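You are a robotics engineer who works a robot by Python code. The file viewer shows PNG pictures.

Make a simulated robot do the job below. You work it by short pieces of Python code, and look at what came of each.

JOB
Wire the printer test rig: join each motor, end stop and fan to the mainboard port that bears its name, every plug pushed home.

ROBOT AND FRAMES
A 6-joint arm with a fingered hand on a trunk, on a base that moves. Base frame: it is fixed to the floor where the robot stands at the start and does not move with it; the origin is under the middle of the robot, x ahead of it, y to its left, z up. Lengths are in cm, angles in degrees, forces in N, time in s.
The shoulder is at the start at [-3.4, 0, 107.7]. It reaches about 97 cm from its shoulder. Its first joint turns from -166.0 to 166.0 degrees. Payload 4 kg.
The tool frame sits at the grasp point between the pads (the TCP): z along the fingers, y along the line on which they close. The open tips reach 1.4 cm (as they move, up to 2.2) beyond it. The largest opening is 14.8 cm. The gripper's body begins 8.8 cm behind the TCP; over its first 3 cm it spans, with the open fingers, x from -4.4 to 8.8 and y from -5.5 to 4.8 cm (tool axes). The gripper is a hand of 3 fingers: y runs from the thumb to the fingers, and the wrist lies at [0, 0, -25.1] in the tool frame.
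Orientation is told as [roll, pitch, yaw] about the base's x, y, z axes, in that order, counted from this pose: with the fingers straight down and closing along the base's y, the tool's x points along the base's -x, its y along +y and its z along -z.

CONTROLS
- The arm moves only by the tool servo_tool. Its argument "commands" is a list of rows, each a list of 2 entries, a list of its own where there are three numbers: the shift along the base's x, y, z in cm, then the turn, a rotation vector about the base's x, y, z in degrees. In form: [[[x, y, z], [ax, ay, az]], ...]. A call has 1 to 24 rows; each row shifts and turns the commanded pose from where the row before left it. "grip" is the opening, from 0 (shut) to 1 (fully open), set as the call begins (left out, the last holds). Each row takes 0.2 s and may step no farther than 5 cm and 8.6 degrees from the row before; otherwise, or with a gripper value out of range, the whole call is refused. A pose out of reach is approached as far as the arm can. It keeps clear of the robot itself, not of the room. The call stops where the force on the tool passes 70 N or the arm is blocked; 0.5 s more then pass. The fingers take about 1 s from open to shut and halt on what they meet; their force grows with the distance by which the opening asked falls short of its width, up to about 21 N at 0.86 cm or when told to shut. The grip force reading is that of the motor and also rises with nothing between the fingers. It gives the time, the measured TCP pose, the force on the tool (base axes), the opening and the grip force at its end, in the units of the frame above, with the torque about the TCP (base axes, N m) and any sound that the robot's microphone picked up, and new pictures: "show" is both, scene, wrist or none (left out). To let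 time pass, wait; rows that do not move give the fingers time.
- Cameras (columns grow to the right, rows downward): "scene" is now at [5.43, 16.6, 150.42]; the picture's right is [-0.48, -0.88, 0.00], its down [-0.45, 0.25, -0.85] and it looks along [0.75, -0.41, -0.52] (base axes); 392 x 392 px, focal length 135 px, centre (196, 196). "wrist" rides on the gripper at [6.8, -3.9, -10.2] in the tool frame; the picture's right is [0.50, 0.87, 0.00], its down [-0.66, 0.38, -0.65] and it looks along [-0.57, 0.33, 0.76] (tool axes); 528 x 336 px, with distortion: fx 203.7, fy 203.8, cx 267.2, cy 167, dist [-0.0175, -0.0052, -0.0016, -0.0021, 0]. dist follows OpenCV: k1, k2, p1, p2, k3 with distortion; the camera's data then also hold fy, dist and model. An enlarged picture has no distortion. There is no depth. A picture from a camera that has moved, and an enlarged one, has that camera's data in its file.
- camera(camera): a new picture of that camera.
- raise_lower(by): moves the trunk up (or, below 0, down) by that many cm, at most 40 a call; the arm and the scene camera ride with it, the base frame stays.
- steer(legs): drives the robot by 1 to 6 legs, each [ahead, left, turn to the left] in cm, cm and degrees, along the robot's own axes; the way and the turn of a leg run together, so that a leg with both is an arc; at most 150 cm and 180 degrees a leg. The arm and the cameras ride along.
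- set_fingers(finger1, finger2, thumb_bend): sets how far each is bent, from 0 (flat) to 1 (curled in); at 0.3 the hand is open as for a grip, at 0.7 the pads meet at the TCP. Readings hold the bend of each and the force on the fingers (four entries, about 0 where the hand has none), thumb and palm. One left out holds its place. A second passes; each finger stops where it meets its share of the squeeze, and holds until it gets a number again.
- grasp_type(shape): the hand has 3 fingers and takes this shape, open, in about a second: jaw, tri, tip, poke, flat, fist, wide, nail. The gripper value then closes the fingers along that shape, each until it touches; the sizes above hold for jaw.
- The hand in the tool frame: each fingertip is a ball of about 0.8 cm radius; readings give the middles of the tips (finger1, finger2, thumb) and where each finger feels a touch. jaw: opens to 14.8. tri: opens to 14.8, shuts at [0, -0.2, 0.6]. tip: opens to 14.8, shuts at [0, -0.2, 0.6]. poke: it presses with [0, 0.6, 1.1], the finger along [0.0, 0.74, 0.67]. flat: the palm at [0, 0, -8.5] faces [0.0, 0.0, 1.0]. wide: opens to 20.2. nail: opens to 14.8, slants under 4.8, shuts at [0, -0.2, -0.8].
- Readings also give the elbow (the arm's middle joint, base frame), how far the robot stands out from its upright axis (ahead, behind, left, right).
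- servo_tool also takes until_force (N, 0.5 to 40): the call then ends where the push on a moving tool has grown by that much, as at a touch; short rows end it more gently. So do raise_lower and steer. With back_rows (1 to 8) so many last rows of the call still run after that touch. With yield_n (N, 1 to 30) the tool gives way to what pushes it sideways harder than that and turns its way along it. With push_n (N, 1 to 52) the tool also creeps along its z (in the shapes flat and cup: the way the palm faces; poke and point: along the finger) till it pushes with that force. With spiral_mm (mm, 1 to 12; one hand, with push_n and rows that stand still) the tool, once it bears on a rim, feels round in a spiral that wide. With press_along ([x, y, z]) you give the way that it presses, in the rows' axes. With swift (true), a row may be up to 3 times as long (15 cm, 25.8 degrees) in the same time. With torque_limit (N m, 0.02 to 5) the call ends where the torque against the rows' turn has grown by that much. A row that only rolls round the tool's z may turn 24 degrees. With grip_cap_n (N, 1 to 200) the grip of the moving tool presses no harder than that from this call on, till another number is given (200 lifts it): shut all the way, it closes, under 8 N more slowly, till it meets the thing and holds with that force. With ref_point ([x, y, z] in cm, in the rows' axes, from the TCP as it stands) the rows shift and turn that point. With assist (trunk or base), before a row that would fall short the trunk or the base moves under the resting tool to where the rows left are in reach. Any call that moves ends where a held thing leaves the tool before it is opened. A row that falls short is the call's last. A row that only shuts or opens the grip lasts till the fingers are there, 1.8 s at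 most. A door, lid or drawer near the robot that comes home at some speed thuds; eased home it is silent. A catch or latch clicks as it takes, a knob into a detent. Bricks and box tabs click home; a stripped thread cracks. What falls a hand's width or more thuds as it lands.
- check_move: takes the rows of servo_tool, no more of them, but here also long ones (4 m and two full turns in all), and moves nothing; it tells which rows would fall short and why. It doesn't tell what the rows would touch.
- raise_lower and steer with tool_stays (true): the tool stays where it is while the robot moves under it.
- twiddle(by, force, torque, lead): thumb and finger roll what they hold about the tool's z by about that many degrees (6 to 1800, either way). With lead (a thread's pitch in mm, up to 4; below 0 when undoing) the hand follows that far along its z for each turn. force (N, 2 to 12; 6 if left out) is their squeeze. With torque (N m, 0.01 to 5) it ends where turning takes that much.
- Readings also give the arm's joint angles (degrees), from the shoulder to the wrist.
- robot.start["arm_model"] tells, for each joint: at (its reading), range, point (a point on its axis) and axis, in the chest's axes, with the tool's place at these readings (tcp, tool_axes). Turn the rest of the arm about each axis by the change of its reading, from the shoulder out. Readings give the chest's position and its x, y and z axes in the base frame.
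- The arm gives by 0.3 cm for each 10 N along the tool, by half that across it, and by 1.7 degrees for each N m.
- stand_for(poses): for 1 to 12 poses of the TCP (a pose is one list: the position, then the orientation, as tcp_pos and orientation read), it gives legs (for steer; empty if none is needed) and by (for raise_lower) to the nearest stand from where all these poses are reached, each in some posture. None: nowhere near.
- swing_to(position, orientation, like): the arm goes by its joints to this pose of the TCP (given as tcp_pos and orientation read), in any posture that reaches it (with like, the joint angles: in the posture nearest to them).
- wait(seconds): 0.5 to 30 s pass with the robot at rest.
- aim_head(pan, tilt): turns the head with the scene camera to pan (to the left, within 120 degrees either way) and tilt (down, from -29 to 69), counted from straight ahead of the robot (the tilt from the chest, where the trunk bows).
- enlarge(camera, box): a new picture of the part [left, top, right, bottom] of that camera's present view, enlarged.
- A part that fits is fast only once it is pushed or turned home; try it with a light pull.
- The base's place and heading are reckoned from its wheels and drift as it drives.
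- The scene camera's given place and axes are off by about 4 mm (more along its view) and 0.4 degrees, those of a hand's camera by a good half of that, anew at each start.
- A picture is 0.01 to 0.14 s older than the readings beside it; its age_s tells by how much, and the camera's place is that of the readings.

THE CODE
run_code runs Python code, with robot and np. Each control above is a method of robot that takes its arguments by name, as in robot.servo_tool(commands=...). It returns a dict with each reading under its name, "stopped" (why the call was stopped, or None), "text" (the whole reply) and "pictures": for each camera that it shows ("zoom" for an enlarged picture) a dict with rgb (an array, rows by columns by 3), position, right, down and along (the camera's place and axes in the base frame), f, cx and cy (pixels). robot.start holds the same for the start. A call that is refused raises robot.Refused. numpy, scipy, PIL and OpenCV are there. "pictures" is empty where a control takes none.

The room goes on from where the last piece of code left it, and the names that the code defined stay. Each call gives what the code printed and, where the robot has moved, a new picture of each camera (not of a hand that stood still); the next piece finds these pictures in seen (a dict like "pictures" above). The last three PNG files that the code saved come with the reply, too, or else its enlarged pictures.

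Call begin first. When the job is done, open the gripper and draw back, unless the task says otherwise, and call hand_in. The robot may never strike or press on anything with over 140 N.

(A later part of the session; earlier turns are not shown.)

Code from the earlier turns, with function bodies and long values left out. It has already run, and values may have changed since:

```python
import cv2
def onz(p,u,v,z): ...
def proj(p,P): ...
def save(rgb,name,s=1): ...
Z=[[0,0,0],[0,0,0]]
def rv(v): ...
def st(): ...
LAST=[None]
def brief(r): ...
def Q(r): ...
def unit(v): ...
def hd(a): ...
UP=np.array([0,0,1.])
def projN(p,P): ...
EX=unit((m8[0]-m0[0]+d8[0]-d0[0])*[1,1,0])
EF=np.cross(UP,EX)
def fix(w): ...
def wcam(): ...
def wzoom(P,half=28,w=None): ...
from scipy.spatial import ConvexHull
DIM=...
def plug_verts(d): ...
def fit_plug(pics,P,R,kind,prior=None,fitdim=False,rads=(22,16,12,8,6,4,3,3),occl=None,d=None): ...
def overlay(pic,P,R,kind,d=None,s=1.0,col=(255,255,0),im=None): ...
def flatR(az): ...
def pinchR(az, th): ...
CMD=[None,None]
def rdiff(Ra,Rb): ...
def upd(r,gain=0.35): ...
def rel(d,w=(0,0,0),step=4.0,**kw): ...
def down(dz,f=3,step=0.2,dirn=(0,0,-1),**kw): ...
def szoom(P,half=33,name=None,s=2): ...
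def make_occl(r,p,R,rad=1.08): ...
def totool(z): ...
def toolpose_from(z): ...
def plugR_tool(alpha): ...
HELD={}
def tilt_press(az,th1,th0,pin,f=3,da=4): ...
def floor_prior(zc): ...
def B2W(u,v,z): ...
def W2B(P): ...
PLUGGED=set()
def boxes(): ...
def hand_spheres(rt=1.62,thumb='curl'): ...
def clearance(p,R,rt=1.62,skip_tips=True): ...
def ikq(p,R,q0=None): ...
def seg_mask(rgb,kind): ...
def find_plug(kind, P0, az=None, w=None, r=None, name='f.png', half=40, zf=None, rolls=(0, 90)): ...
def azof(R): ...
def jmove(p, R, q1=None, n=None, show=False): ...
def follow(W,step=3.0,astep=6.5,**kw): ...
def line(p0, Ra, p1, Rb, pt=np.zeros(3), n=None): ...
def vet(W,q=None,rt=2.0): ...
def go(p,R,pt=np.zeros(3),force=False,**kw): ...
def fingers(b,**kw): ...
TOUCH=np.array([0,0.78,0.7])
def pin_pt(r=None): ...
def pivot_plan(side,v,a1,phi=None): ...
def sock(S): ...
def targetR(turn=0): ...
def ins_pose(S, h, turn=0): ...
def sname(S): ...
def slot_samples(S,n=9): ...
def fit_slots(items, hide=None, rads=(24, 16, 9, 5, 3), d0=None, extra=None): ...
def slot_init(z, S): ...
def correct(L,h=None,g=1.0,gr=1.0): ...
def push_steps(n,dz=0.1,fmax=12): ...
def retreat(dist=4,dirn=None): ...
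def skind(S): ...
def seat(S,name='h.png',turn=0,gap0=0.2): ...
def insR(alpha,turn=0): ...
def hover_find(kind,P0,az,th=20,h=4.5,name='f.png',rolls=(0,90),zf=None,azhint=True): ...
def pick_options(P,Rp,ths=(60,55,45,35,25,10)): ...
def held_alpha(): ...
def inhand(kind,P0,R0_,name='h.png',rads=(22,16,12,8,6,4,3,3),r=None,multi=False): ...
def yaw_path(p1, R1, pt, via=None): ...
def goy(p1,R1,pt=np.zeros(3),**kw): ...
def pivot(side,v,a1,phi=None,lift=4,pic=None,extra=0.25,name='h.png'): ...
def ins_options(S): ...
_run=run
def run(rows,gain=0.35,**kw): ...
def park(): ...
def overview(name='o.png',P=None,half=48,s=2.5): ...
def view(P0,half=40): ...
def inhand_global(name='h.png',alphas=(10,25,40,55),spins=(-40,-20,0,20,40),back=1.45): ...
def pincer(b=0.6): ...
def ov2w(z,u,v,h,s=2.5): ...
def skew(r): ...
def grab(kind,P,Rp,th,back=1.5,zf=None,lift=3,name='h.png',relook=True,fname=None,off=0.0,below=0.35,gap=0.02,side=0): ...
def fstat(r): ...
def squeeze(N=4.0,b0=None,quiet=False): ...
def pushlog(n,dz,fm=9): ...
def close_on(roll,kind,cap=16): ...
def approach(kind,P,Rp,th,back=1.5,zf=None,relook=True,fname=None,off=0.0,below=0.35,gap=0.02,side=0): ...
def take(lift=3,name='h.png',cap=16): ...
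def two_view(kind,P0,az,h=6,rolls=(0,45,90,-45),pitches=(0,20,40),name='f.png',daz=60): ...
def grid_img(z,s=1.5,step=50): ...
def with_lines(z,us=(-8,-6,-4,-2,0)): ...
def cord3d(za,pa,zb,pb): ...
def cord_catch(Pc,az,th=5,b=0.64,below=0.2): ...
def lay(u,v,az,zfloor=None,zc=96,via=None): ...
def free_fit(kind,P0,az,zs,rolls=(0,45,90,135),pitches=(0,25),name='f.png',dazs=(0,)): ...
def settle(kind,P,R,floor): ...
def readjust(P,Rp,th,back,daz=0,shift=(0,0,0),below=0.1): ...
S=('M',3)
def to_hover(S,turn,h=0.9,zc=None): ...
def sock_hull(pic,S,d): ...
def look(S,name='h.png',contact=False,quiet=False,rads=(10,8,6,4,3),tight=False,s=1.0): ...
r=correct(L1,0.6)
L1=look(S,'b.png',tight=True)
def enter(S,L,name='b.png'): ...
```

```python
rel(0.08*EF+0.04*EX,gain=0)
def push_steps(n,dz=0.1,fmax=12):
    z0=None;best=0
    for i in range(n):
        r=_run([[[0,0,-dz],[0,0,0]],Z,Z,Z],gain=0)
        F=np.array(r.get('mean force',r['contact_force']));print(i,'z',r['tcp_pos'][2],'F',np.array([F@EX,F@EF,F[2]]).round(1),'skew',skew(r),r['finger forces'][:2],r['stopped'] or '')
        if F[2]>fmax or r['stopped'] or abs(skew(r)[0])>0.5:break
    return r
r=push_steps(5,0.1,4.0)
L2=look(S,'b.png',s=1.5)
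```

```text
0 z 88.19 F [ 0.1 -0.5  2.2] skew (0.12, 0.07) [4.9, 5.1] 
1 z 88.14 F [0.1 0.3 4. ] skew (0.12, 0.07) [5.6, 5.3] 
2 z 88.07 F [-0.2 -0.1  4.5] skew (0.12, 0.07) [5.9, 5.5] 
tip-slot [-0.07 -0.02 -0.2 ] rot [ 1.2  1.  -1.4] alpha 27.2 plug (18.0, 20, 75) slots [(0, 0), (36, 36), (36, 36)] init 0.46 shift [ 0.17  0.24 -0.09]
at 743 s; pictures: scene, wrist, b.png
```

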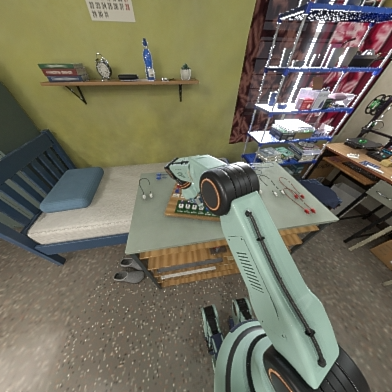

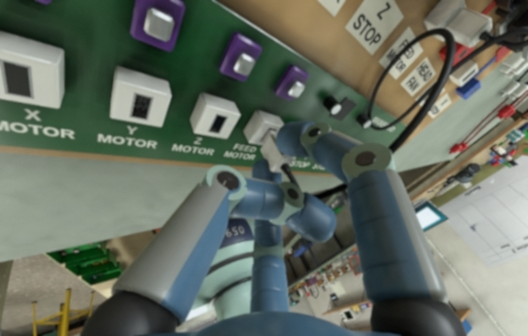

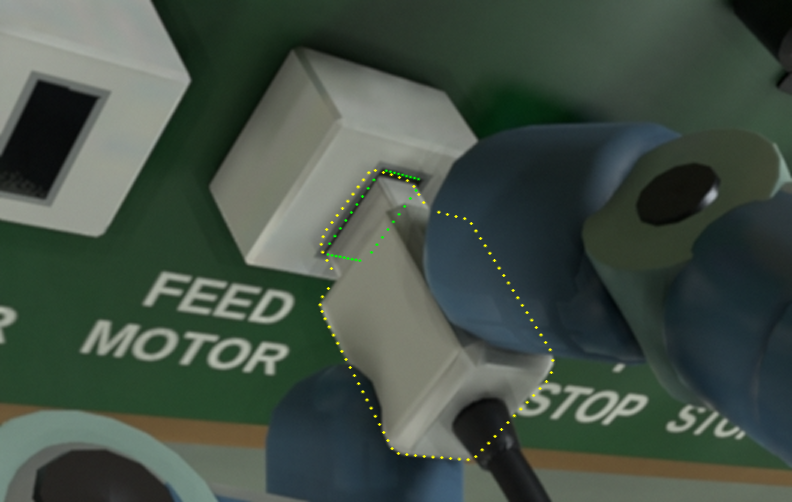

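```python
r=run([[[0,0,0.2],[0,0,0]]]*3+[Z,Z,Z],gain=0);print(r['mean force'])
r=run([[[0,0,0.3],[0,0,0]]]*5+[Z,Z,Z],gain=0,grip_cap_n=200);print(r['mean force']);fstat(r)
r=fingers(0.8);fstat(r)
inhand('w',HELD['P']+[0,-0.15,-0.1],HELD['R'],None,multi=True)
L1=look(S,None,tight=True)
r=correct(L1,0.6)
L1=look(S,'b.png',tight=True);fstat(LAST[0])
```

```text
[-0.41, -0.17, 0.24]
[-0.26, 0.18, -0.03]
746.3 skew (0.12, 0.07) [[1.29, 0.6, 0.61], [-1.38, 0.48, 0.54]] [4.9, 5.0] [0.67, 0.67]
747.1 skew (0.06, 0.04) [[1.15, 0.27, 0.51], [-1.27, 0.21, 0.47]] [8.2, 8.2] [0.69, 0.68]
in hand alpha 27.4 off [ 0.  -0.9  0.6] pinch in plug [-1.2  -0.   -0.07] [(31.0, 39, 98)] N [8.1, 8.1]
tip-slot [-0.4  -0.06  1.55] rot [-0.1  1.3  0.8] alpha 27.5 plug (18.0, 25, 76) slots [(36, 36), (36, 36), (32, 36)] init 0.97 shift [ 0.03  0.26 -0.02]
tip-slot [-0.05 -0.04  0.71] rot [ 0.1  0.6 -0.3] alpha 27.9 plug (20.0, 24, 76) slots [(31, 31), (36, 36), (32, 36)] init 0.96 shift [ 0.12  0.2  -0.1 ]
749.7 skew (0.09, -0.02) [[1.2, 0.32, 0.5], [-1.32, 0.23, 0.52]] [8.1, 8.2] [0.68, 0.68]
at 750 s; pictures: scene, wrist, b.png
```

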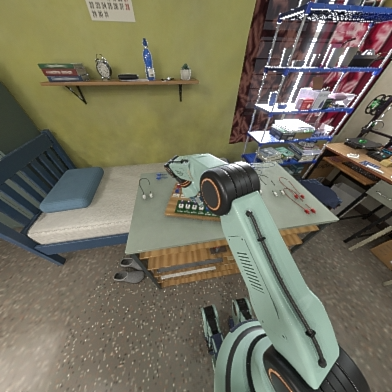

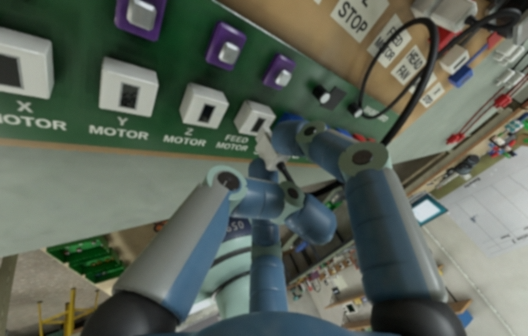

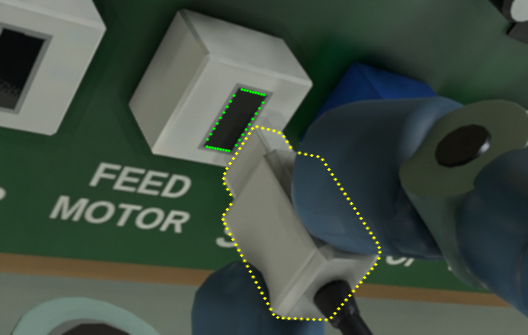

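```python
L1['e']=L1['e']-0.06*EF
L2=enter(S,L1,None)
r=push_steps(9,0.1,7.3)
L2=look(S,'b.png',s=1.5)
```

```text
went 0.77 of which in the slot about 0.07 [0.1, 0.6, -0.8] True
F [0.05, 0.39, 0.47] 753.8 skew (0.09, -0.02) [[1.2, 0.32, 0.5], [-1.32, 0.23, 0.52]] [8.5, 8.3] [0.68, 0.68]
tip-slot [ 0.02 -0.02 -0.16] rot [-1.4  1.8  0.6] alpha 29.5 plug (15.0, 18, 76) slots [(0, 0), (36, 36), (32, 36)] init 0.43 shift [ 0.1   0.16 -0.03]
0 z 88.24 F [-1.2 -0.4  2. ] skew (0.09, -0.02) [8.6, 8.7] 
1 z 88.19 F [-0.6 -0.1  4. ] skew (0.09, -0.02) [8.7, 9.0] 
2 z 88.18 F [-0.4 -0.3  4.6] skew (0.09, -0.02) [8.9, 8.9] 
3 z 88.06 F [-1.1 -0.4  5.9] skew (0.15, 0.0) [9.3, 9.7] 
4 z 88.07 F [-0.8 -1.7  6.5] skew (0.18, -0.03) [8.7, 9.7] 
5 z 87.73 F [ 0.2 -1.6  4.2] skew (0.12, 0.05) [7.6, 9.0] 
6 z 87.71 F [-0.  -0.7  4.9] skew (0.06, 0.17) [8.1, 8.5] 
7 z 87.68 F [ 0.1 -1.4  6.6] skew (-0.01, 0.07) [8.0, 9.7] 
8 z 87.78 F [ 0.2 -0.7  7. ] skew (0.1, 0.02) [8.4, 9.2] 
tip-slot [ 0.27  0.04 -0.77] rot [ 0.3  1.9 -0.8] alpha 29.8 plug (8.0, 14, 75) slots [(2, 2), (36, 36), (33, 36)] init 0.44 shift [ 0.14  0.2  -0.04]
at 764 s; pictures: scene, wrist, b.png
```

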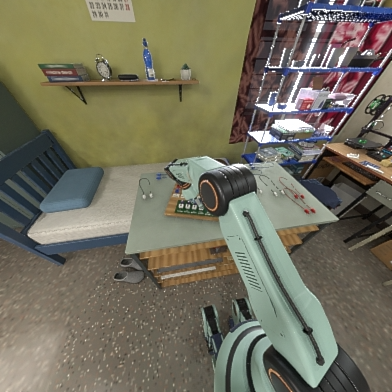

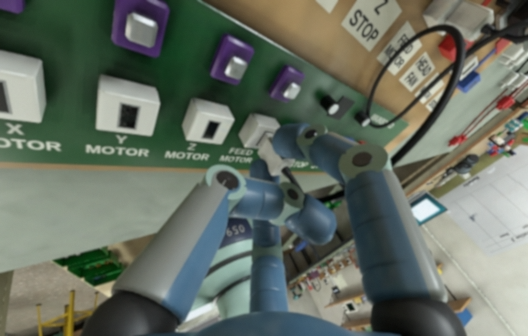

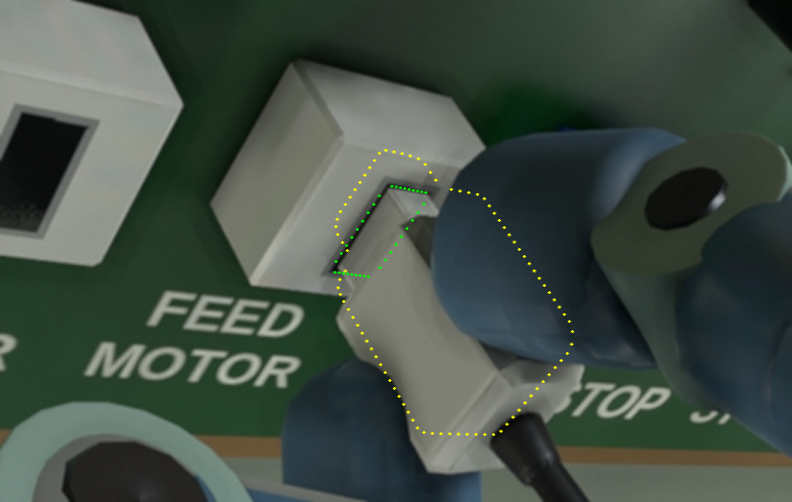

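```python
HELD['on']=False
r=run([[[0,0,0.18],[0,0,0]]]*2+[Z,Z,Z],gain=0);print(r.get('mean force'))
r=fingers(0.62);fstat(r);upd(r,0)
r=robot.wait(seconds=1)
Ps,Rs,g=seat(S,'a.png',turn=180,gap0=0.5)
```

```text
[-0.54, 0.34, 1.26]
766.4 skew (-0.06, 0.08) [[1.95, 1.07, 0.56], [-1.96, 1.13, 0.48]] [0.1, 0.0] [0.62, 0.62]
seat ('M', 3) FEED MOTOR gap 0.50 (score 45, n 18) shoulder-nominal [-0.24  0.1   0.49] tilt [ 2.3 -1.4 -0.6] [(51.0, 60, 95)]
at 768 s; pictures: scene, wrist, a.png
```

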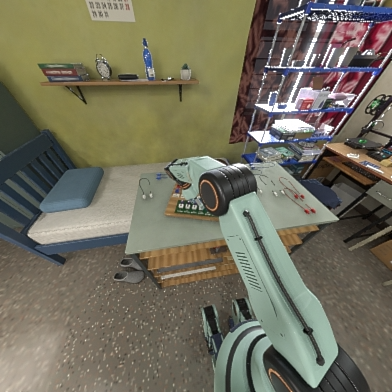

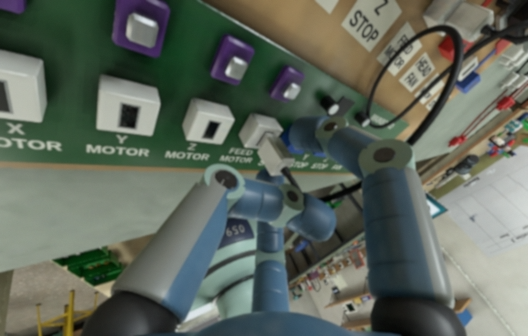

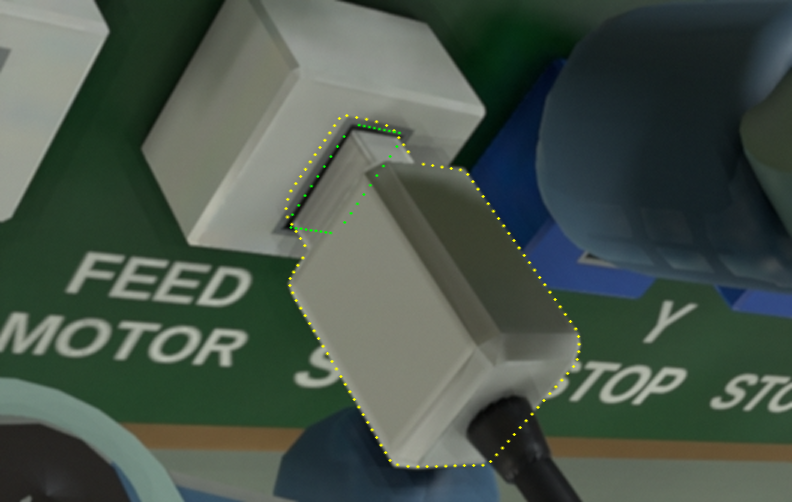

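```python
def handR(alpha,turn,roll): return targetR(turn)@(plugR_tool(alpha)@rv([roll,0,0])).T
def press(S,Ps,Rs,turn,roll,alpha=18,fmax=19,name='a.png'):
    top=Ps-2.22*Rs[:,0];R=handR(alpha,turn,roll);PC=np.array([0,0.22,0.45])
    r=go(top+[0,0,1.05]-R@PC,R,PC,step=0.6,astep=3,force=True,until_force=3,grip_cap_n=14)
    fingers(0.67);r=fingers(0.8);fstat(r)
    w=wcam();p,Rr=toolpose_from(w);Ps,Rs,g=seat(S,None,turn=turn,gap0=0.45);top=Ps-2.22*Rs[:,0]
    mid=p+Rr@np.mean(r['fingertips'][:2],0);e=top-mid;print('top-mid',W2B(top)-W2B(mid))
    if 0.1<np.linalg.norm(e[:2])<0.6: rel(e*[1,1,0],gain=0)
    r=down(0.9,3,0.1);z0=r['tcp_pos'][2];log=[]
    for i in range(14):
        r=_run([[[0,0,-0.15],[0,0,0]],Z,Z],gain=0);F=np.array(r.get('mean force',r['contact_force']));log.append((round(z0-r['tcp_pos'][2],2),round(float(F[2]),1)))
        if F[2]>fmax or z0-r['tcp_pos'][2]>1.0 or np.linalg.norm(F[:2])>9:break
    print(log,'F',F,'skew',skew(r))
    r=_run([[[0,0,0.4],[0,0,0]]]*4+[Z],gain=0);CMD[0]=None;upd(r)
    PLUGGED.add(S);r=fingers(0.61)
    R=handR(32,turn,roll);th=-R[:,1]*[1,1,0];r=go(sock(S)+[0,0,3.9]+1.3*unit(th)-R@PC,R,PC,step=1,astep=4,force=True,until_force=3)
    z=wzoom(sock(S)+[0,0,0.5],28);save(z['rgb'],name,1.3)
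    return log
press(S,Ps,Rs,180,90);
```

```text
771.5 skew (-0.11, -0.06) [[0.78, 0.01, 0.19], [-0.8, 0.12, 0.25]] [0.2, 0.0] [0.72, 0.71]
seat ('M', 3) FEED MOTOR gap 0.30 (score 41, n 9) shoulder-nominal [-0.37  0.18  0.49] tilt [-3.7 -0.3 -1.8] [(25.0, 27, 78)]
top-mid [-0.18  0.1  -1.09]
[(0.15, 3.4), (0.42, 4.0), (0.29, 6.9), (0.32, 9.1), (0.34, 11.5), (0.52, 12.8), (0.42, 15.4), (0.45, 18.2), (0.68, 19.6)] F [ 1.44  1.85 19.56] skew (-0.11, 0.0)
at 789 s; pictures: scene, wrist, a.png
```

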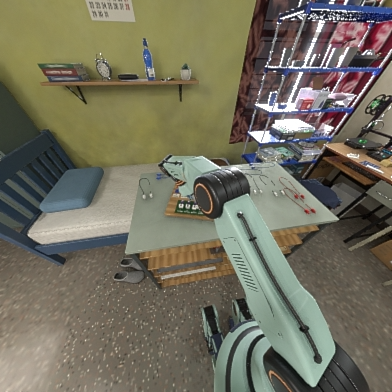

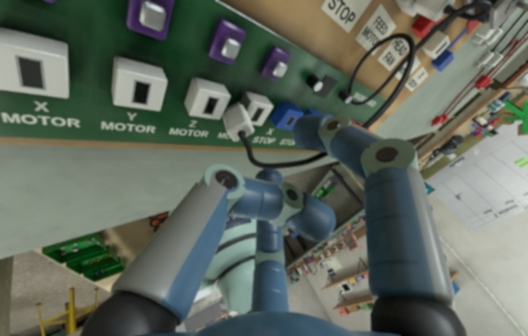

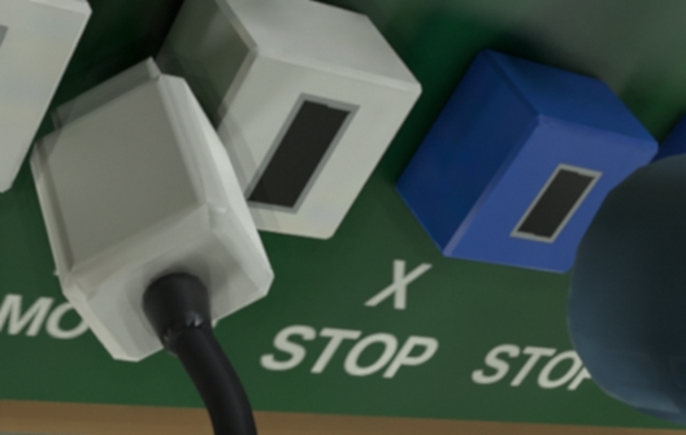

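```python
PLUGGED.discard(S)
r=robot.wait(seconds=1.5);z=wzoom(B2W(-5.5,0,87),55);save(z['rgb'],'a.png',1.5)
szoom(B2W(-3,2,88),33,'b.png');
```

```text
at 791 s; pictures: scene, wrist, a.png, b.png
```

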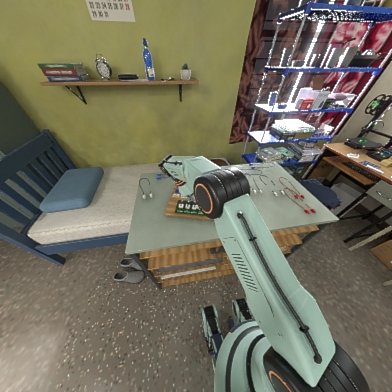

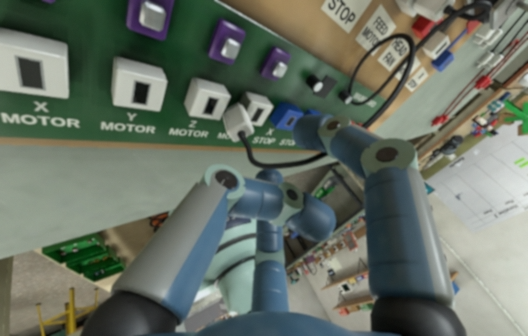

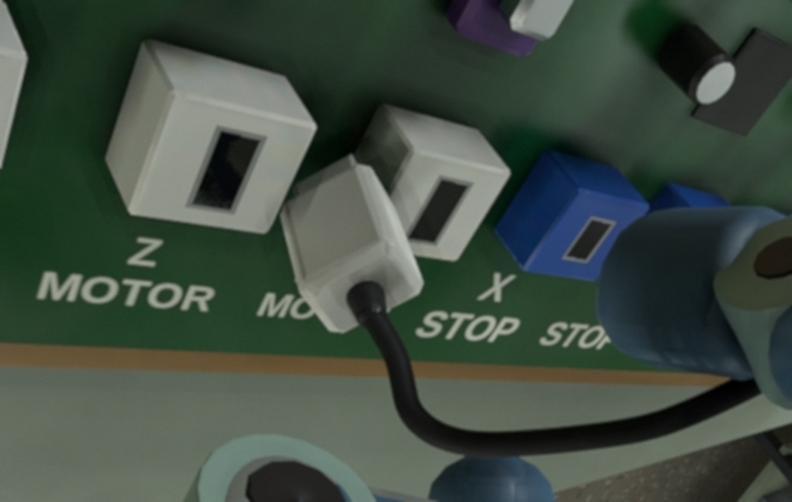

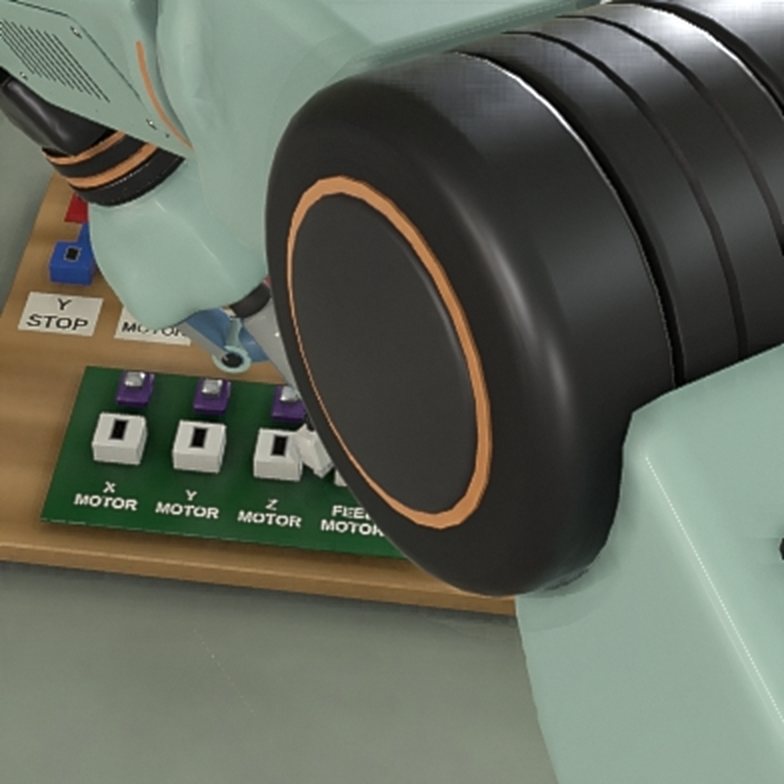

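```python
def any_fit(kind,P0,Rs0,vw,name='f.png',floor=None,show=1):
    pic,oc=vw;res=[]
    for Rp in Rs0:
        P=P0+1.1*Rp[:,0];ry=unit(P-pic['position'])
        def pr(Pn,Rn):
            a=(Pn-P)@ry/0.5 if floor is None else ((np.vstack(plug_verts(DIM[kind]))@Rn.T+Pn)[:,2].min()-floor)/0.15
            return np.r_[a,rdiff(Rn,Rp)/30]
        res.append(fit_plug([pic],P,Rp,kind,prior=pr,rads=(36,26,18,10,6,3),occl=oc))
    res.sort(key=lambda f:-f[3][0][0]/f[3][0][2])
    for P,R,_,q in res[:3]:print(W2B(P-1.1*R[:,0]),'a',np.array([R[:,0]@EX,R[:,0]@EF,R[2,0]]),'c',np.array([R[:,2]@EX,R[:,2]@EF,R[2,2]]),q)
    if name:save(np.hstack([overlay(pic,f[0],f[1],kind) for f in res[:show]]),name)
    return res[0][:2]
P0=onz(z,352/1.5,240/1.5,86.5);print(W2B(P0))
vw=view(P0,36)
Rs0=[rv(EX*a)@rv(EF*b)@targetR(t) for t in range(0,180,30) for a,b in ((0,0),(-15,15),(15,15),(0,25))]
PL,RL=any_fit('w',P0,Rs0,vw,floor=84.65,show=2)
```

```text
[-5.95 -0.26 86.5 ]
[-6.21 -0.15 86.87] a [ 0.23  0.01 -0.97] c [-0.59 -0.8  -0.14] [(65.0, 68, 70)]
[-6.21 -0.15 86.87] a [ 0.23  0.01 -0.97] c [0.59 0.8  0.14] [(65.0, 68, 70)]
[-6.19 -0.19 86.86] a [ 0.23 -0.   -0.97] c [ 0.97 -0.11  0.23] [(29.0, 41, 61)]
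at 791 s; pictures: scene, wrist, f.png
```

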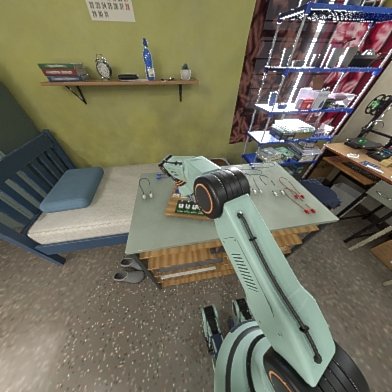

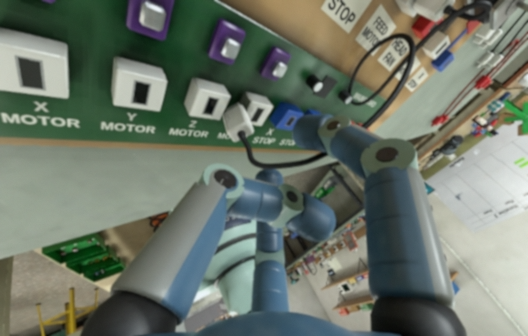

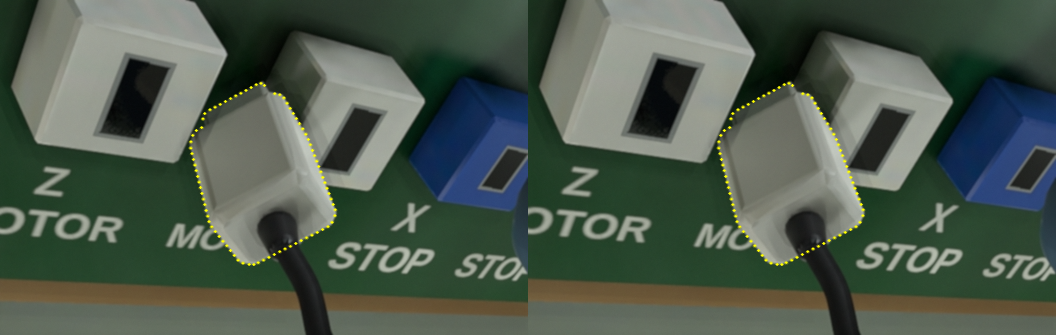

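```python
def pose_for(P,Rp,alpha,roll,back=1.5,spin=0):
    Rh=plugR_tool(alpha)@rv([roll+spin,0,0]);R=Rp@Rh.T;return P-back*Rp[:,0]-R@TOUCH,R
opts=[]
for flip in (0,180):
  for spin in (0,10,-10):
    Rp=RL@rv([flip,0,0]);p,R=pose_for(PL,Rp,20,90,1.5,spin);q=ikq(p,R,Q(LAST[0]))
    print(flip,spin,np.round([-R[:,1]@EX,-R[:,1]@EF],2),None if q is None else q.round(),clearance(p,R,2.1))
```

```text
0 0 [ 0.81 -0.56] [-11.  24.  97.  -9.  36. -20.] (0.36, 5.97)
0 10 [ 0.89 -0.42] [ -9.  25.  95.  -2.  39. -36.] (0.49, 6.06)
0 -10 [ 0.7  -0.69] [-13.  24.  98. -16.  35.  -3.] (0.26, 5.89)
180 0 [-0.65  0.57] [-17.  57.  38. -19. 101. 165.] (0.51, 5.96)
180 10 [-0.74  0.43] [-18.  55.  43. -22.  98. 157.] (0.63, 6.04)
180 -10 [-0.55  0.69] [-16.  59.  35. -17. 103. 173.] (0.38, 5.88)
at 791 s; pictures: none, as the robot has not moved
```

```python
RL=RL@rv([180,0,0])
p,R=pose_for(PL,RL,20,90,1.5,5)
r=go(p+[0,0,1.9]-0.6*EX,R,TOUCH,step=0.8,astep=3,force=True)
PL2,RL2=any_fit('w',PL-1.1*RL[:,0],[RL,RL@rv([15,0,0]),RL@rv([-15,0,0])],view(PL-1.1*RL[:,0],36),floor=84.65,name='a.png')
```

```text
[-6.06 -0.12 86.9 ] a [ 0.24 -0.   -0.97] c [0.59 0.8  0.14] [(52.0, 56, 68)]
[-6.06 -0.12 86.91] a [ 0.24 -0.   -0.97] c [0.59 0.8  0.14] [(52.0, 56, 68)]
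[-6.06 -0.12 86.9 ] a [ 0.24 -0.   -0.97] c [0.59 0.8  0.14] [(52.0, 56, 68)]
at 795 s; pictures: scene, wrist, a.png
```

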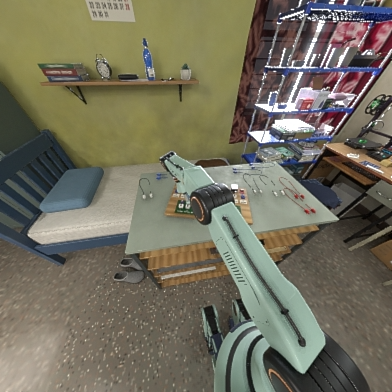

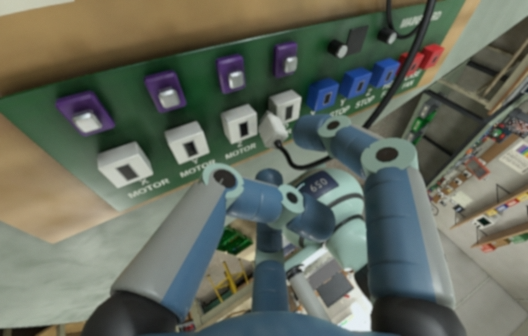

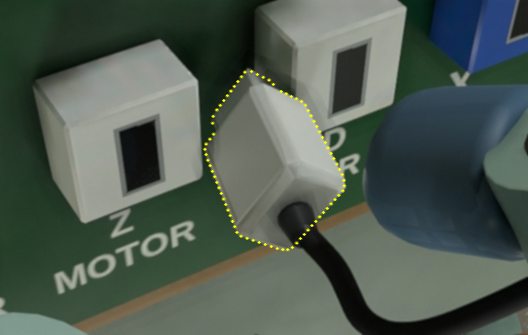

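```python
PL=(PL+PL2)/2;RL=RL2
p,R=pose_for(PL,RL,20,90,1.5,3)
r=go(p,R,TOUCH,step=0.5,astep=3,force=True,until_force=3);brief(r)
HELD['plan']=('w',90,20,1.5)
take(lift=3,cap=200)
```

```text
tcp [71.1, -2.15, 87.55] o [31.6, 7.5, 119.0] F [-0.6, -1.0, 0.0] w 3.74 gf 0.2 J [-17.7, 57.7, 0.0, 37.7, -20.6, 102.1, 161.8] stop None
b 0.662 [[1.27, 0.18, 0.44], [-1.4, 0.34, 0.5]] [9.5, 8.9]
in hand alpha 20.2 off [-0.   2.6 -1.1] pinch in plug [-1.6   0.16 -0.02] [(32.0, 38, 93)] N [9.2, 9.0]
skew (-0.12, -0.08)
at 805 s; pictures: scene, wrist, h.png
```

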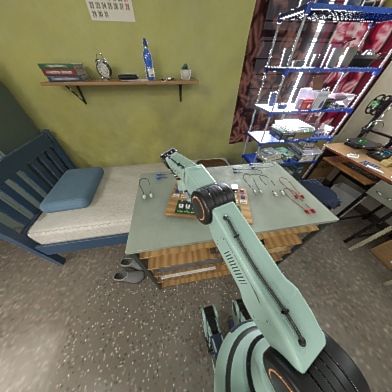

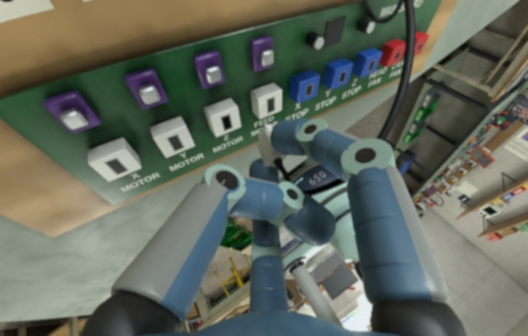

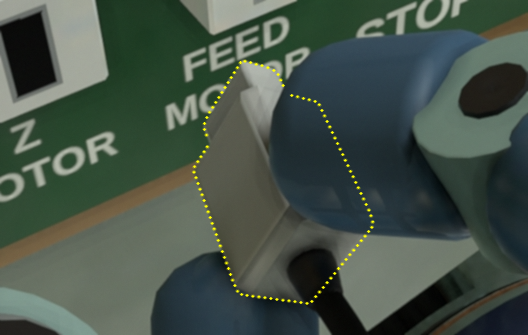

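```python
def push_in(fmax=6.0,n=9):
    log=[];fb=0
    for i in range(n):
        r=_run([[[0,0,-0.1],[0,0,0]],Z,Z,Z],gain=0);F=np.array(r.get('mean force',r['contact_force']));log.append((r['tcp_pos'][2],round(float(F[2]),1)))
        if F[2]>fmax or r['stopped'] or abs(skew(r)[0])>0.55 or (fb>4 and F[2]<fb-1.3):break
        fb=max(fb,F[2])
    print('push',log,'F uv',np.round([F@EX,F@EF],1),'skew',skew(r),r['finger forces'][:2]);return r
def align(S,name='a.png'):
    L=look(S,None,tight=True)
    for i in range(4):
        correct(L,0.6,g=1.0 if i==0 else 0.8);L=look(S,name,tight=True)
        if np.abs(L['ee'][:2]).max()<0.11 and np.abs(L['rot']).max()<2:break
    return L
def start(S,L,bias=0.05):
    tc=unit((wcam()['position']-sock(S))*[1,1,0]);L=dict(L);L['e']=L['e']-bias*tc
    r=correct(L,L['e'][2],g=0.8,gr=0.5);z0=CMD[0][2];h=L['e'][2]
    r=down(h+0.25,2.5,0.08);print('free travel beyond the rim about %.2f'%(z0-CMD[0][2]-h),r['contact_force'],bool(r['stopped']))
    push_in(3.0,6)
    return look(S,'b.png',s=1.5)
r=to_hover(S,180,h=1.5,zc=91.5);fstat(r)
L1=align(S)
L2=start(S,L1)
```

```text
in hand alpha 19.6 off [-0.1  3.4 -5.5] pinch in plug [-1.57  0.1  -0.06] [(40.0, 48, 91)] N [9.0, 9.1]
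811.5 skew (-0.12, -0.08) [[1.27, 0.18, 0.44], [-1.42, 0.3, 0.52]] [9.1, 9.1] [0.69, 0.68]
tip-slot [ 0.16 -0.17  1.59] rot [ 0.2 -0.  -0.2] alpha 19.6 plug (30.0, 34, 69) slots [(36, 36), (36, 36), (7, 19)] init 0.97 shift [ 0.14  0.05 -0.04]
tip-slot [ 0.05 -0.03  0.55] rot [-0.5  0.3 -0.5] alpha 19.8 plug (21.0, 25, 69) slots [(28, 28), (36, 36), (32, 36)] init 0.93 shift [0.19 0.14 0.03]
free travel beyond the rim about 0.18 [-0.6, -0.6, 1.1] False
push [(88.75, 2.5), (88.71, 4.2)] F uv [-0.2 -0.5] skew (-0.24, -0.2) [9.7, 10.0]
tip-slot [ 0.01  0.01 -0.18] rot [-0.9 -1.3 -1.9] alpha 18.1 plug (16.0, 19, 69) slots [(0, 0), (36, 36), (36, 36)] init 0.47 shift [ 0.19 -0.05 -0.13]
at 819 s; pictures: scene, wrist, a.png, b.png
```

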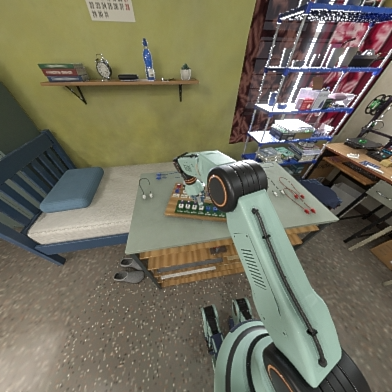

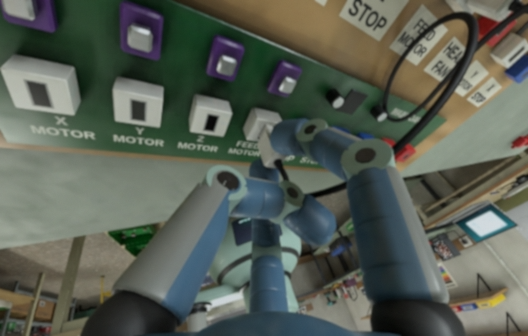

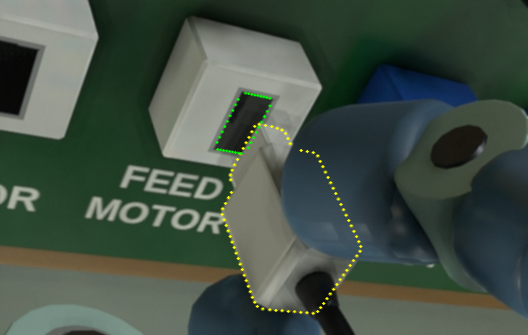

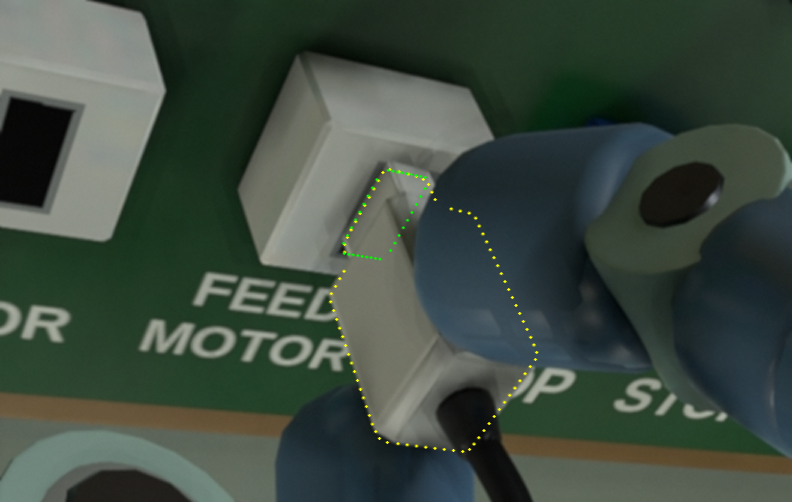

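```python
def closeup(S,name='a.png',k=2.6):
    z=wzoom(sock(S)+[0,0,0.2],28);u,v=proj(z,sock(S)+HELD.get('d',0)+[0,0,0.2]);u=int(np.clip(u,130,398));v=int(np.clip(v,90,245))
    im=z['rgb'][v-90:v+90,u-130:u+130].astype(float);im=np.clip(im*235/np.percentile(im,99),0,255).astype(np.uint8)
    save(im,name,k);return z
closeup(S);
```

```text
at 819 s; pictures: a.png
```

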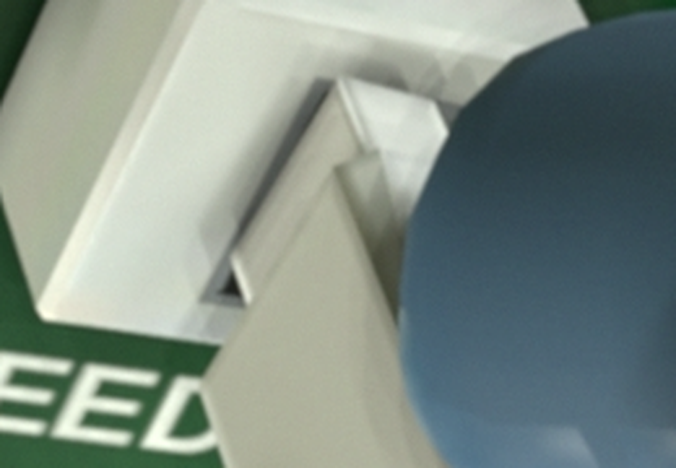

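```python
def nudge(du,dv,up=0.45,f=3.0):
    run([[[0,0,up/2],[0,0,0]]]*2,gain=0);rel(du*EX+dv*EF,gain=0);run([[[0,0,-0.1],[0,0,0]],Z],gain=0);push_in(f,7);return closeup(S)
nudge(0,-0.14);
```

```text
push [(88.69, 0.4), (88.52, 1.2), (88.52, 1.9), (88.52, 2.1), (88.44, 4.5)] F uv [0.1 0.1] skew (-0.16, -0.12) [9.7, 9.8]
at 825 s; pictures: scene, wrist, a.png
```

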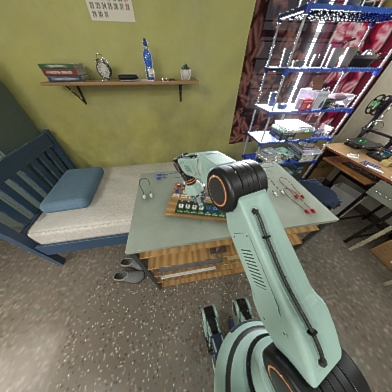

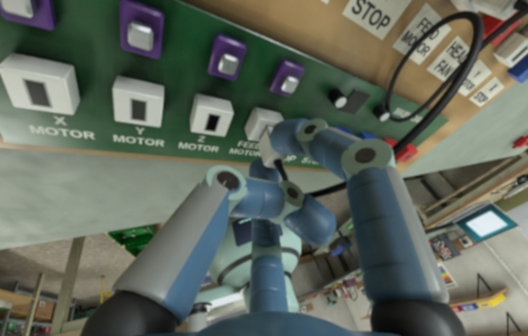

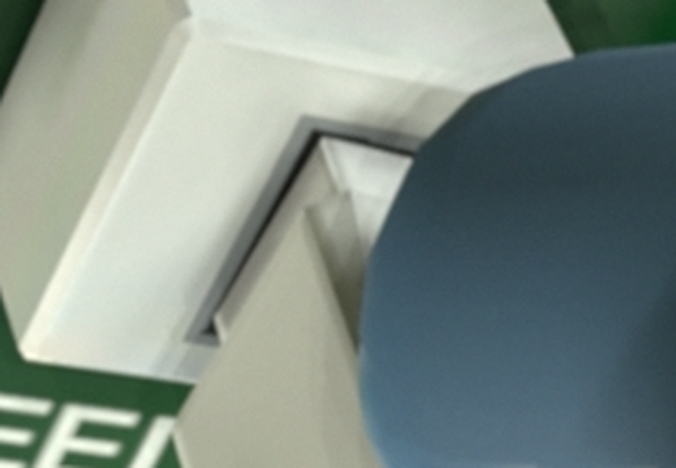

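```python
def unload(f=2.0,n=14):
    for i in range(n):
        r=_run([[[0,0,0.15],[0,0,0]],Z,Z],gain=0);F=np.array(r.get('mean force',r['contact_force']))
        if F[2]<f:break
    return r
def release(S):
    HELD['on']=False;unload(2.5)
    r=fingers(0.63 if HELD['roll']==0 else 0.62);upd(r,0);robot.wait(seconds=0.6)
    return seat(S,None,turn=HELD['turn'],gap0=0.5)
def press(S,Ps,Rs,turn,roll,alpha=18,fmax=19,name='a.png'):
    top=Ps-2.22*Rs[:,0];R=handR(alpha,turn,roll);PC=np.array([0,0.2,0.35])
    r=go(top+[0,0,1.05]-R@PC,R,PC,step=0.6,astep=3,force=True,until_force=3,grip_cap_n=14)
    fingers(0.67);r=fingers(0.8)
    w=wcam();p,Rr=toolpose_from(w);Ps,Rs,g=seat(S,None,turn=turn,gap0=0.45);top=Ps-2.22*Rs[:,0]
    mid=p+Rr@np.mean(r['fingertips'][:2],0);e=top-mid;print('top-mid',W2B(top)-W2B(mid),r['fingertips'][:2])
    if 0.15<np.linalg.norm(e[:2])<0.6: rel(0.7*e*[1,1,0],gain=0)
    r=down(0.9,3,0.1);z0=r['tcp_pos'][2];log=[]
    for i in range(14):
        r=_run([[[0,0,-0.15],[0,0,0]],Z,Z],gain=0);F=np.array(r.get('mean force',r['contact_force']));log.append((round(z0-r['tcp_pos'][2],2),round(float(F[2]),1)))
        if F[2]>fmax or z0-r['tcp_pos'][2]>1.1 or np.linalg.norm(F[:2])>9:break
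    print(log,'F',F,'skew',skew(r))
    unload(4.0);PLUGGED.add(S);r=fingers(0.66);r=fingers(0.61);CMD[0]=None;upd(r)
    rel([0,0,0.6],step=0.3)
    inspect(S,turn,roll,name)
    return log
def inspect(S,turn,roll,name='a.png',alpha=32):
    PC=np.array([0,0.2,0.35])
    R=handR(alpha,turn,roll);th=-R[:,1]*[1,1,0];r=go(sock(S)+[0,0,3.9]+1.3*unit(th)-R@PC,R,PC,step=1,astep=4,force=True,until_force=3)
    z=wzoom(sock(S)+[0,0,0.5],28);im=z['rgb'].astype(float);save(np.clip(im*min(1.8,235/np.percentile(im,99)),0,255).astype(np.uint8),name,1.2)
push_in(6.0,4)
Ps,Rs,g=release(S)
if abs(Rs[2,0])>0.98: press(S,Ps,Rs,180,90)
```

```text
push [(88.43, 5.0), (88.38, 6.7)] F uv [-0.5 -0.2] skew (-0.23, -0.08) [10.2, 10.6]
seat ('M', 3) FEED MOTOR gap 0.60 (score 45, n 18) shoulder-nominal [-0.2   0.32  0.54] tilt [ 1.3  0.5 -2.6] [(51.0, 58, 88)]
seat ('M', 3) FEED MOTOR gap -0.10 (score 0, n 0) shoulder-nominal [-0.92  0.94 -0.44] tilt [-0.   0.2 -0.2] [(21.0, 31, 69)]
top-mid [-0.3   0.63 -2.13] [[0.38, -0.2, 0.05], [-0.44, -0.13, -0.06]]
[(0.16, 0.1), (0.4, -0.4), (0.43, 0.1), (0.69, -0.1), (0.78, -0.2), (0.88, 0.2), (0.9, -0.0), (0.95, 0.1), (1.25, -0.2)] F [ 0.07 -0.15 -0.23] skew (-0.06, -0.05)
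at 853 s; pictures: scene, wrist, a.png
```

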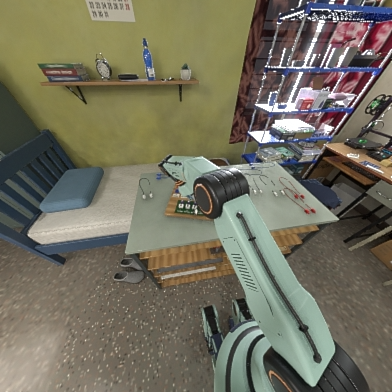

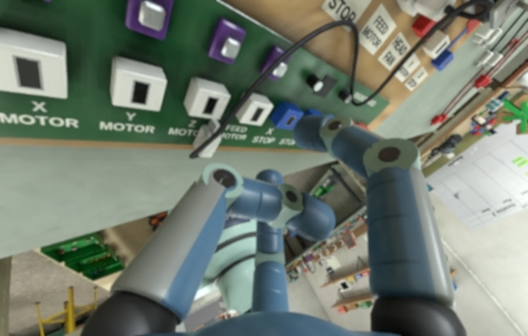

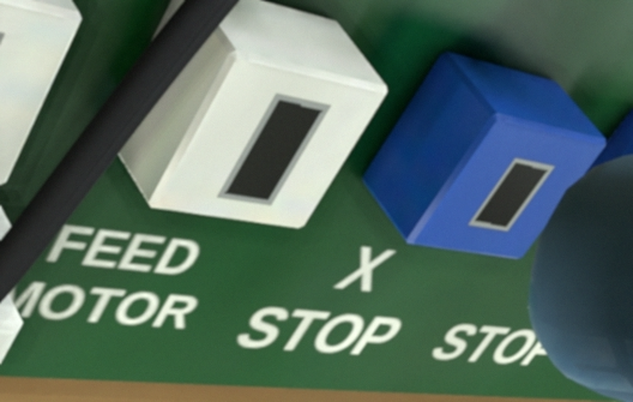

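```python
PLUGGED.discard(S)
w=wcam();P0=onz(w,207,137,85.6);print(W2B(P0))
vw=view(P0,40)
Rs0=[flatR(a)@rv([0,pt,0])@rv([ro,0,0]) for a in range(0,360,45) for pt in (10,50) for ro in (0,90)]
PL,RL=any_fit('w',P0,Rs0,vw,floor=84.65,show=2)
```

```text
[-7.11 -2.85 85.6 ]
[-7.   -3.44 85.56] a [0.09 1.   0.02] c [ 0.03 -0.02  1.  ] [(52.0, 56, 62)]
[-7.3  -2.91 86.06] a [ 0.56  0.3  -0.77] c [ 0.53 -0.85  0.05] [(33.0, 48, 60)]
[-6.97 -3.5  85.49] a [ 0.17  0.98 -0.07] c [ 0.9  -0.12  0.43] [(34.0, 50, 67)]
at 854 s; pictures: scene, wrist, f.png
```

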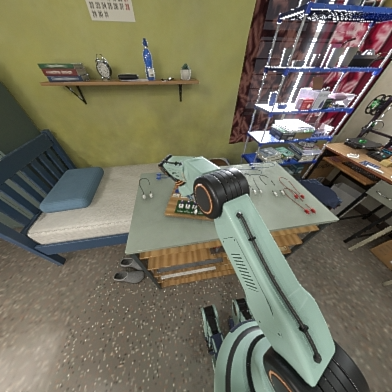

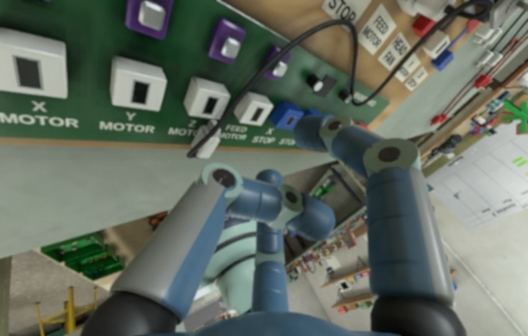

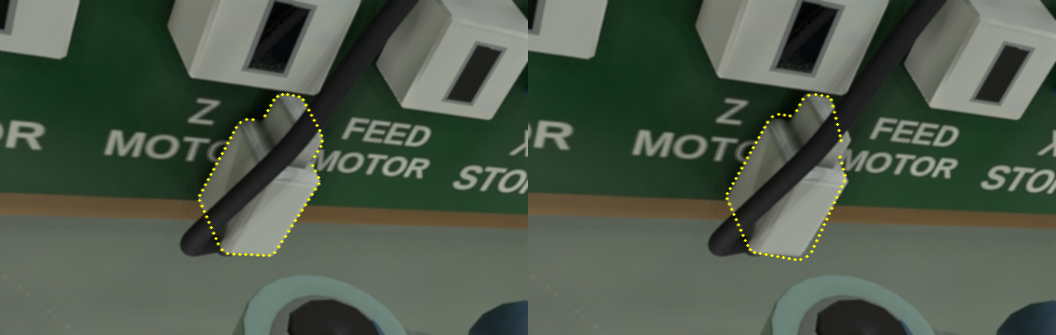

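```python
print(azof(RL));pick_options(PL,RL,(68,62,55,45))
R=pinchR(azof(RL),64);G=PL-1.5*RL[:,0];q=ikq(G-R@TOUCH,R)
R2=handR(26,180,0);p2=sock(S)+[0,0,4]-R2@TOUCH
print(vet(line(G+[0,0,4]-R@TOUCH,R,p2,R2,TOUCH),q=q))
r=rel([0,0,3],step=1)
W=jmove(G+[0,0,5]-2*hd(-33)-R@TOUCH,R);print(vet(W),np.min([w[0][2] for w in W]),Q(LAST[0]))
```

```text
-32.95587420949418
68 (array([ -31.,   33.,  126., -121.,   66.,  -14.]), 21) (-0.18, 2.16)
62 (array([ -30.,   30.,  125., -118.,   58.,  -19.]), 22) (-0.15, 2.69)
55 (array([ -29.,   26.,  124., -113.,   48.,  -26.]), 23) (-0.11, 3.04)
45 (array([ -26.,   23.,  120., -101.,   36.,  -41.]), 27) (-0.05, 3.41)
{'ok': True, 'margin': 13, 'clear': 3.1, 'table': 6.74, 'jump': 8, 'q': array([  -3.,   51.,   44.,    9.,   99., -159.])}
{'ok': True, 'margin': 19, 'clear': 4.94, 'table': 7.51, 'jump': 2, 'q': array([ -34.,   23.,  128., -114.,   59.,  -23.])} 91.5582229497139 [-20.3  42.7  58.4 -28.4  90.6 133.7]
at 856 s; pictures: scene, wrist
```

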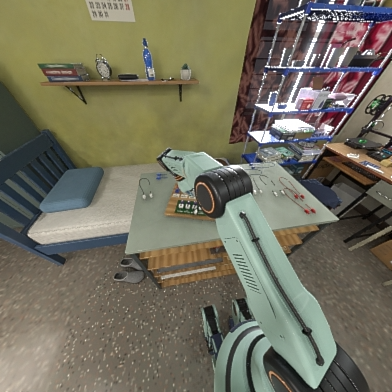

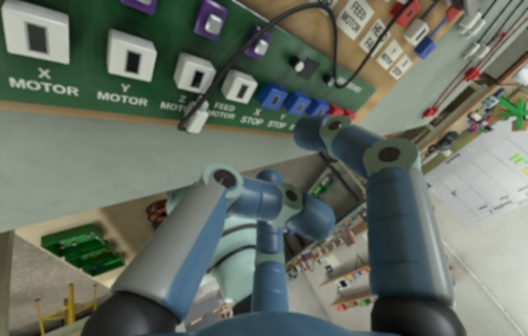

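```python
r=follow(W);brief(r)
PL2,RL2=any_fit('w',PL-1.1*RL[:,0],[RL,RL@rv([10,0,0]),RL@rv([0,0,10])],view(PL-1.1*RL[:,0],36),floor=84.68,name='a.png')
```

```text
tcp [65.47, 0.99, 91.72] o [-64.0, 0.0, 57.0] F [0.4, -0.3, 0.2] w 3.66 gf 0.0 J [-33.8, 22.4, 0.0, 128.1, -113.4, 59.1, -23.8] stop None
[-7.   -3.44 85.51] a [0.09 1.   0.02] c [ 0.03 -0.02  1.  ] [(0.0, 0, 57)]
[-7.   -3.44 85.57] a [0.09 1.   0.02] c [ 0.2  -0.03  0.98] [(0.0, 0, 59)]
[-7.   -3.44 85.51] a [-0.08  1.    0.02] c [ 0.03 -0.02  1.  ] [(0.0, 0, 58)]
at 865 s; pictures: scene, wrist, a.png
```

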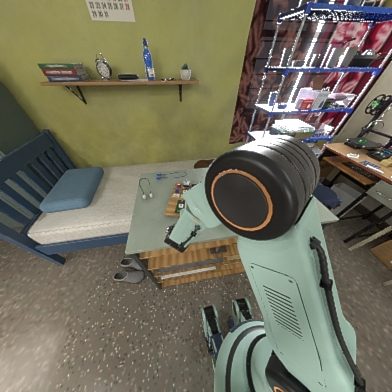

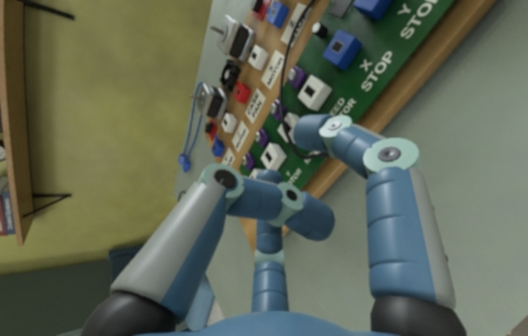

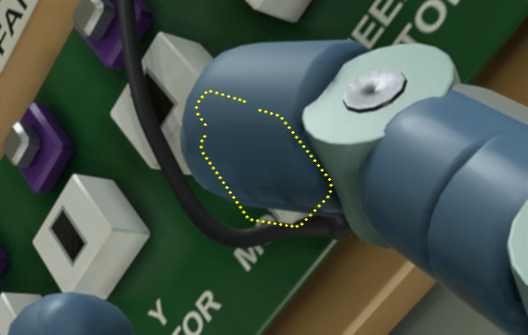

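```python
r=go(G-2.8*R[:,2]+[0,0,0.3]-R@TOUCH,R,TOUCH,step=1,force=True,until_force=3)
PL2,RL2=any_fit('w',PL-1.1*RL[:,0],[RL,RL@rv([10,0,0]),RL@rv([0,0,10])],view(PL-1.1*RL[:,0],36),floor=84.68,name='a.png')
```

```text
[-6.65 -3.92 85.49] a [ 0.11  0.99 -0.01] c [-0.    0.01  1.  ] [(35.0, 42, 66)]
[-6.63 -3.93 85.51] a [ 0.09  1.   -0.03] c [0.01 0.03 1.  ] [(33.0, 39, 63)]
[-6.63 -3.96 85.53] a [ 0.1   0.99 -0.01] c [0.01 0.01 1.  ] [(33.0, 41, 64)]
at 868 s; pictures: scene, wrist, a.png
```

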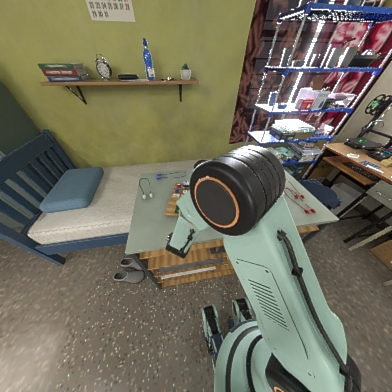

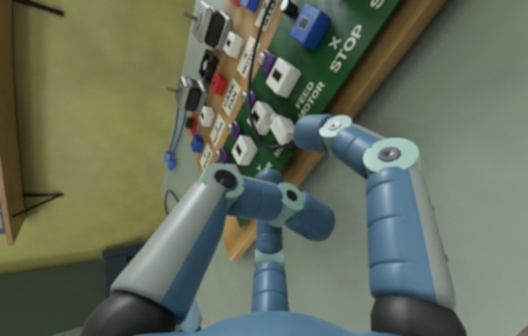

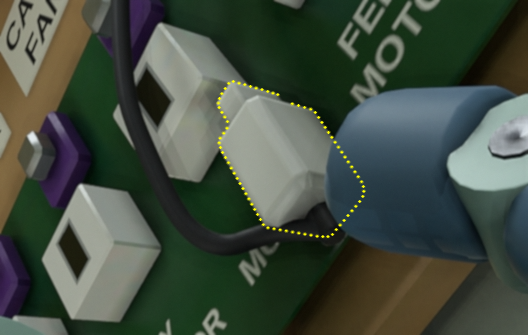

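```python
vw=view(PL2-1.1*RL2[:,0],30)
f=fit_plug([vw[0]],PL2,RL2,'w',prior=lambda P,R:np.r_[R[2,0]/0.03,R[2,1]/0.05],rads=(10,8,6,4,3),occl=vw[1]);print(W2B(f[0]-1.1*f[1][:,0]),f[3])
w=wcam();items=[(wzoom(sock(('M',k)),32,w),('M',k)) for k in (1,3,4)];d,q=fit_slots(items,rads=(24,16,9,5,3));print('shift',W2B(sock(S)+d)-W2B(sock(S)),q)
```

```text
[-6.33 -4.64 86.05] [(41.0, 55, 84)]
shift [ 0.   -0.21 -0.19] [(36, 36), (36, 36), (36, 36)]
at 868 s; pictures: scene, wrist, 1136_zoom.png, 1137_zoom.png, 1138_zoom.png
```

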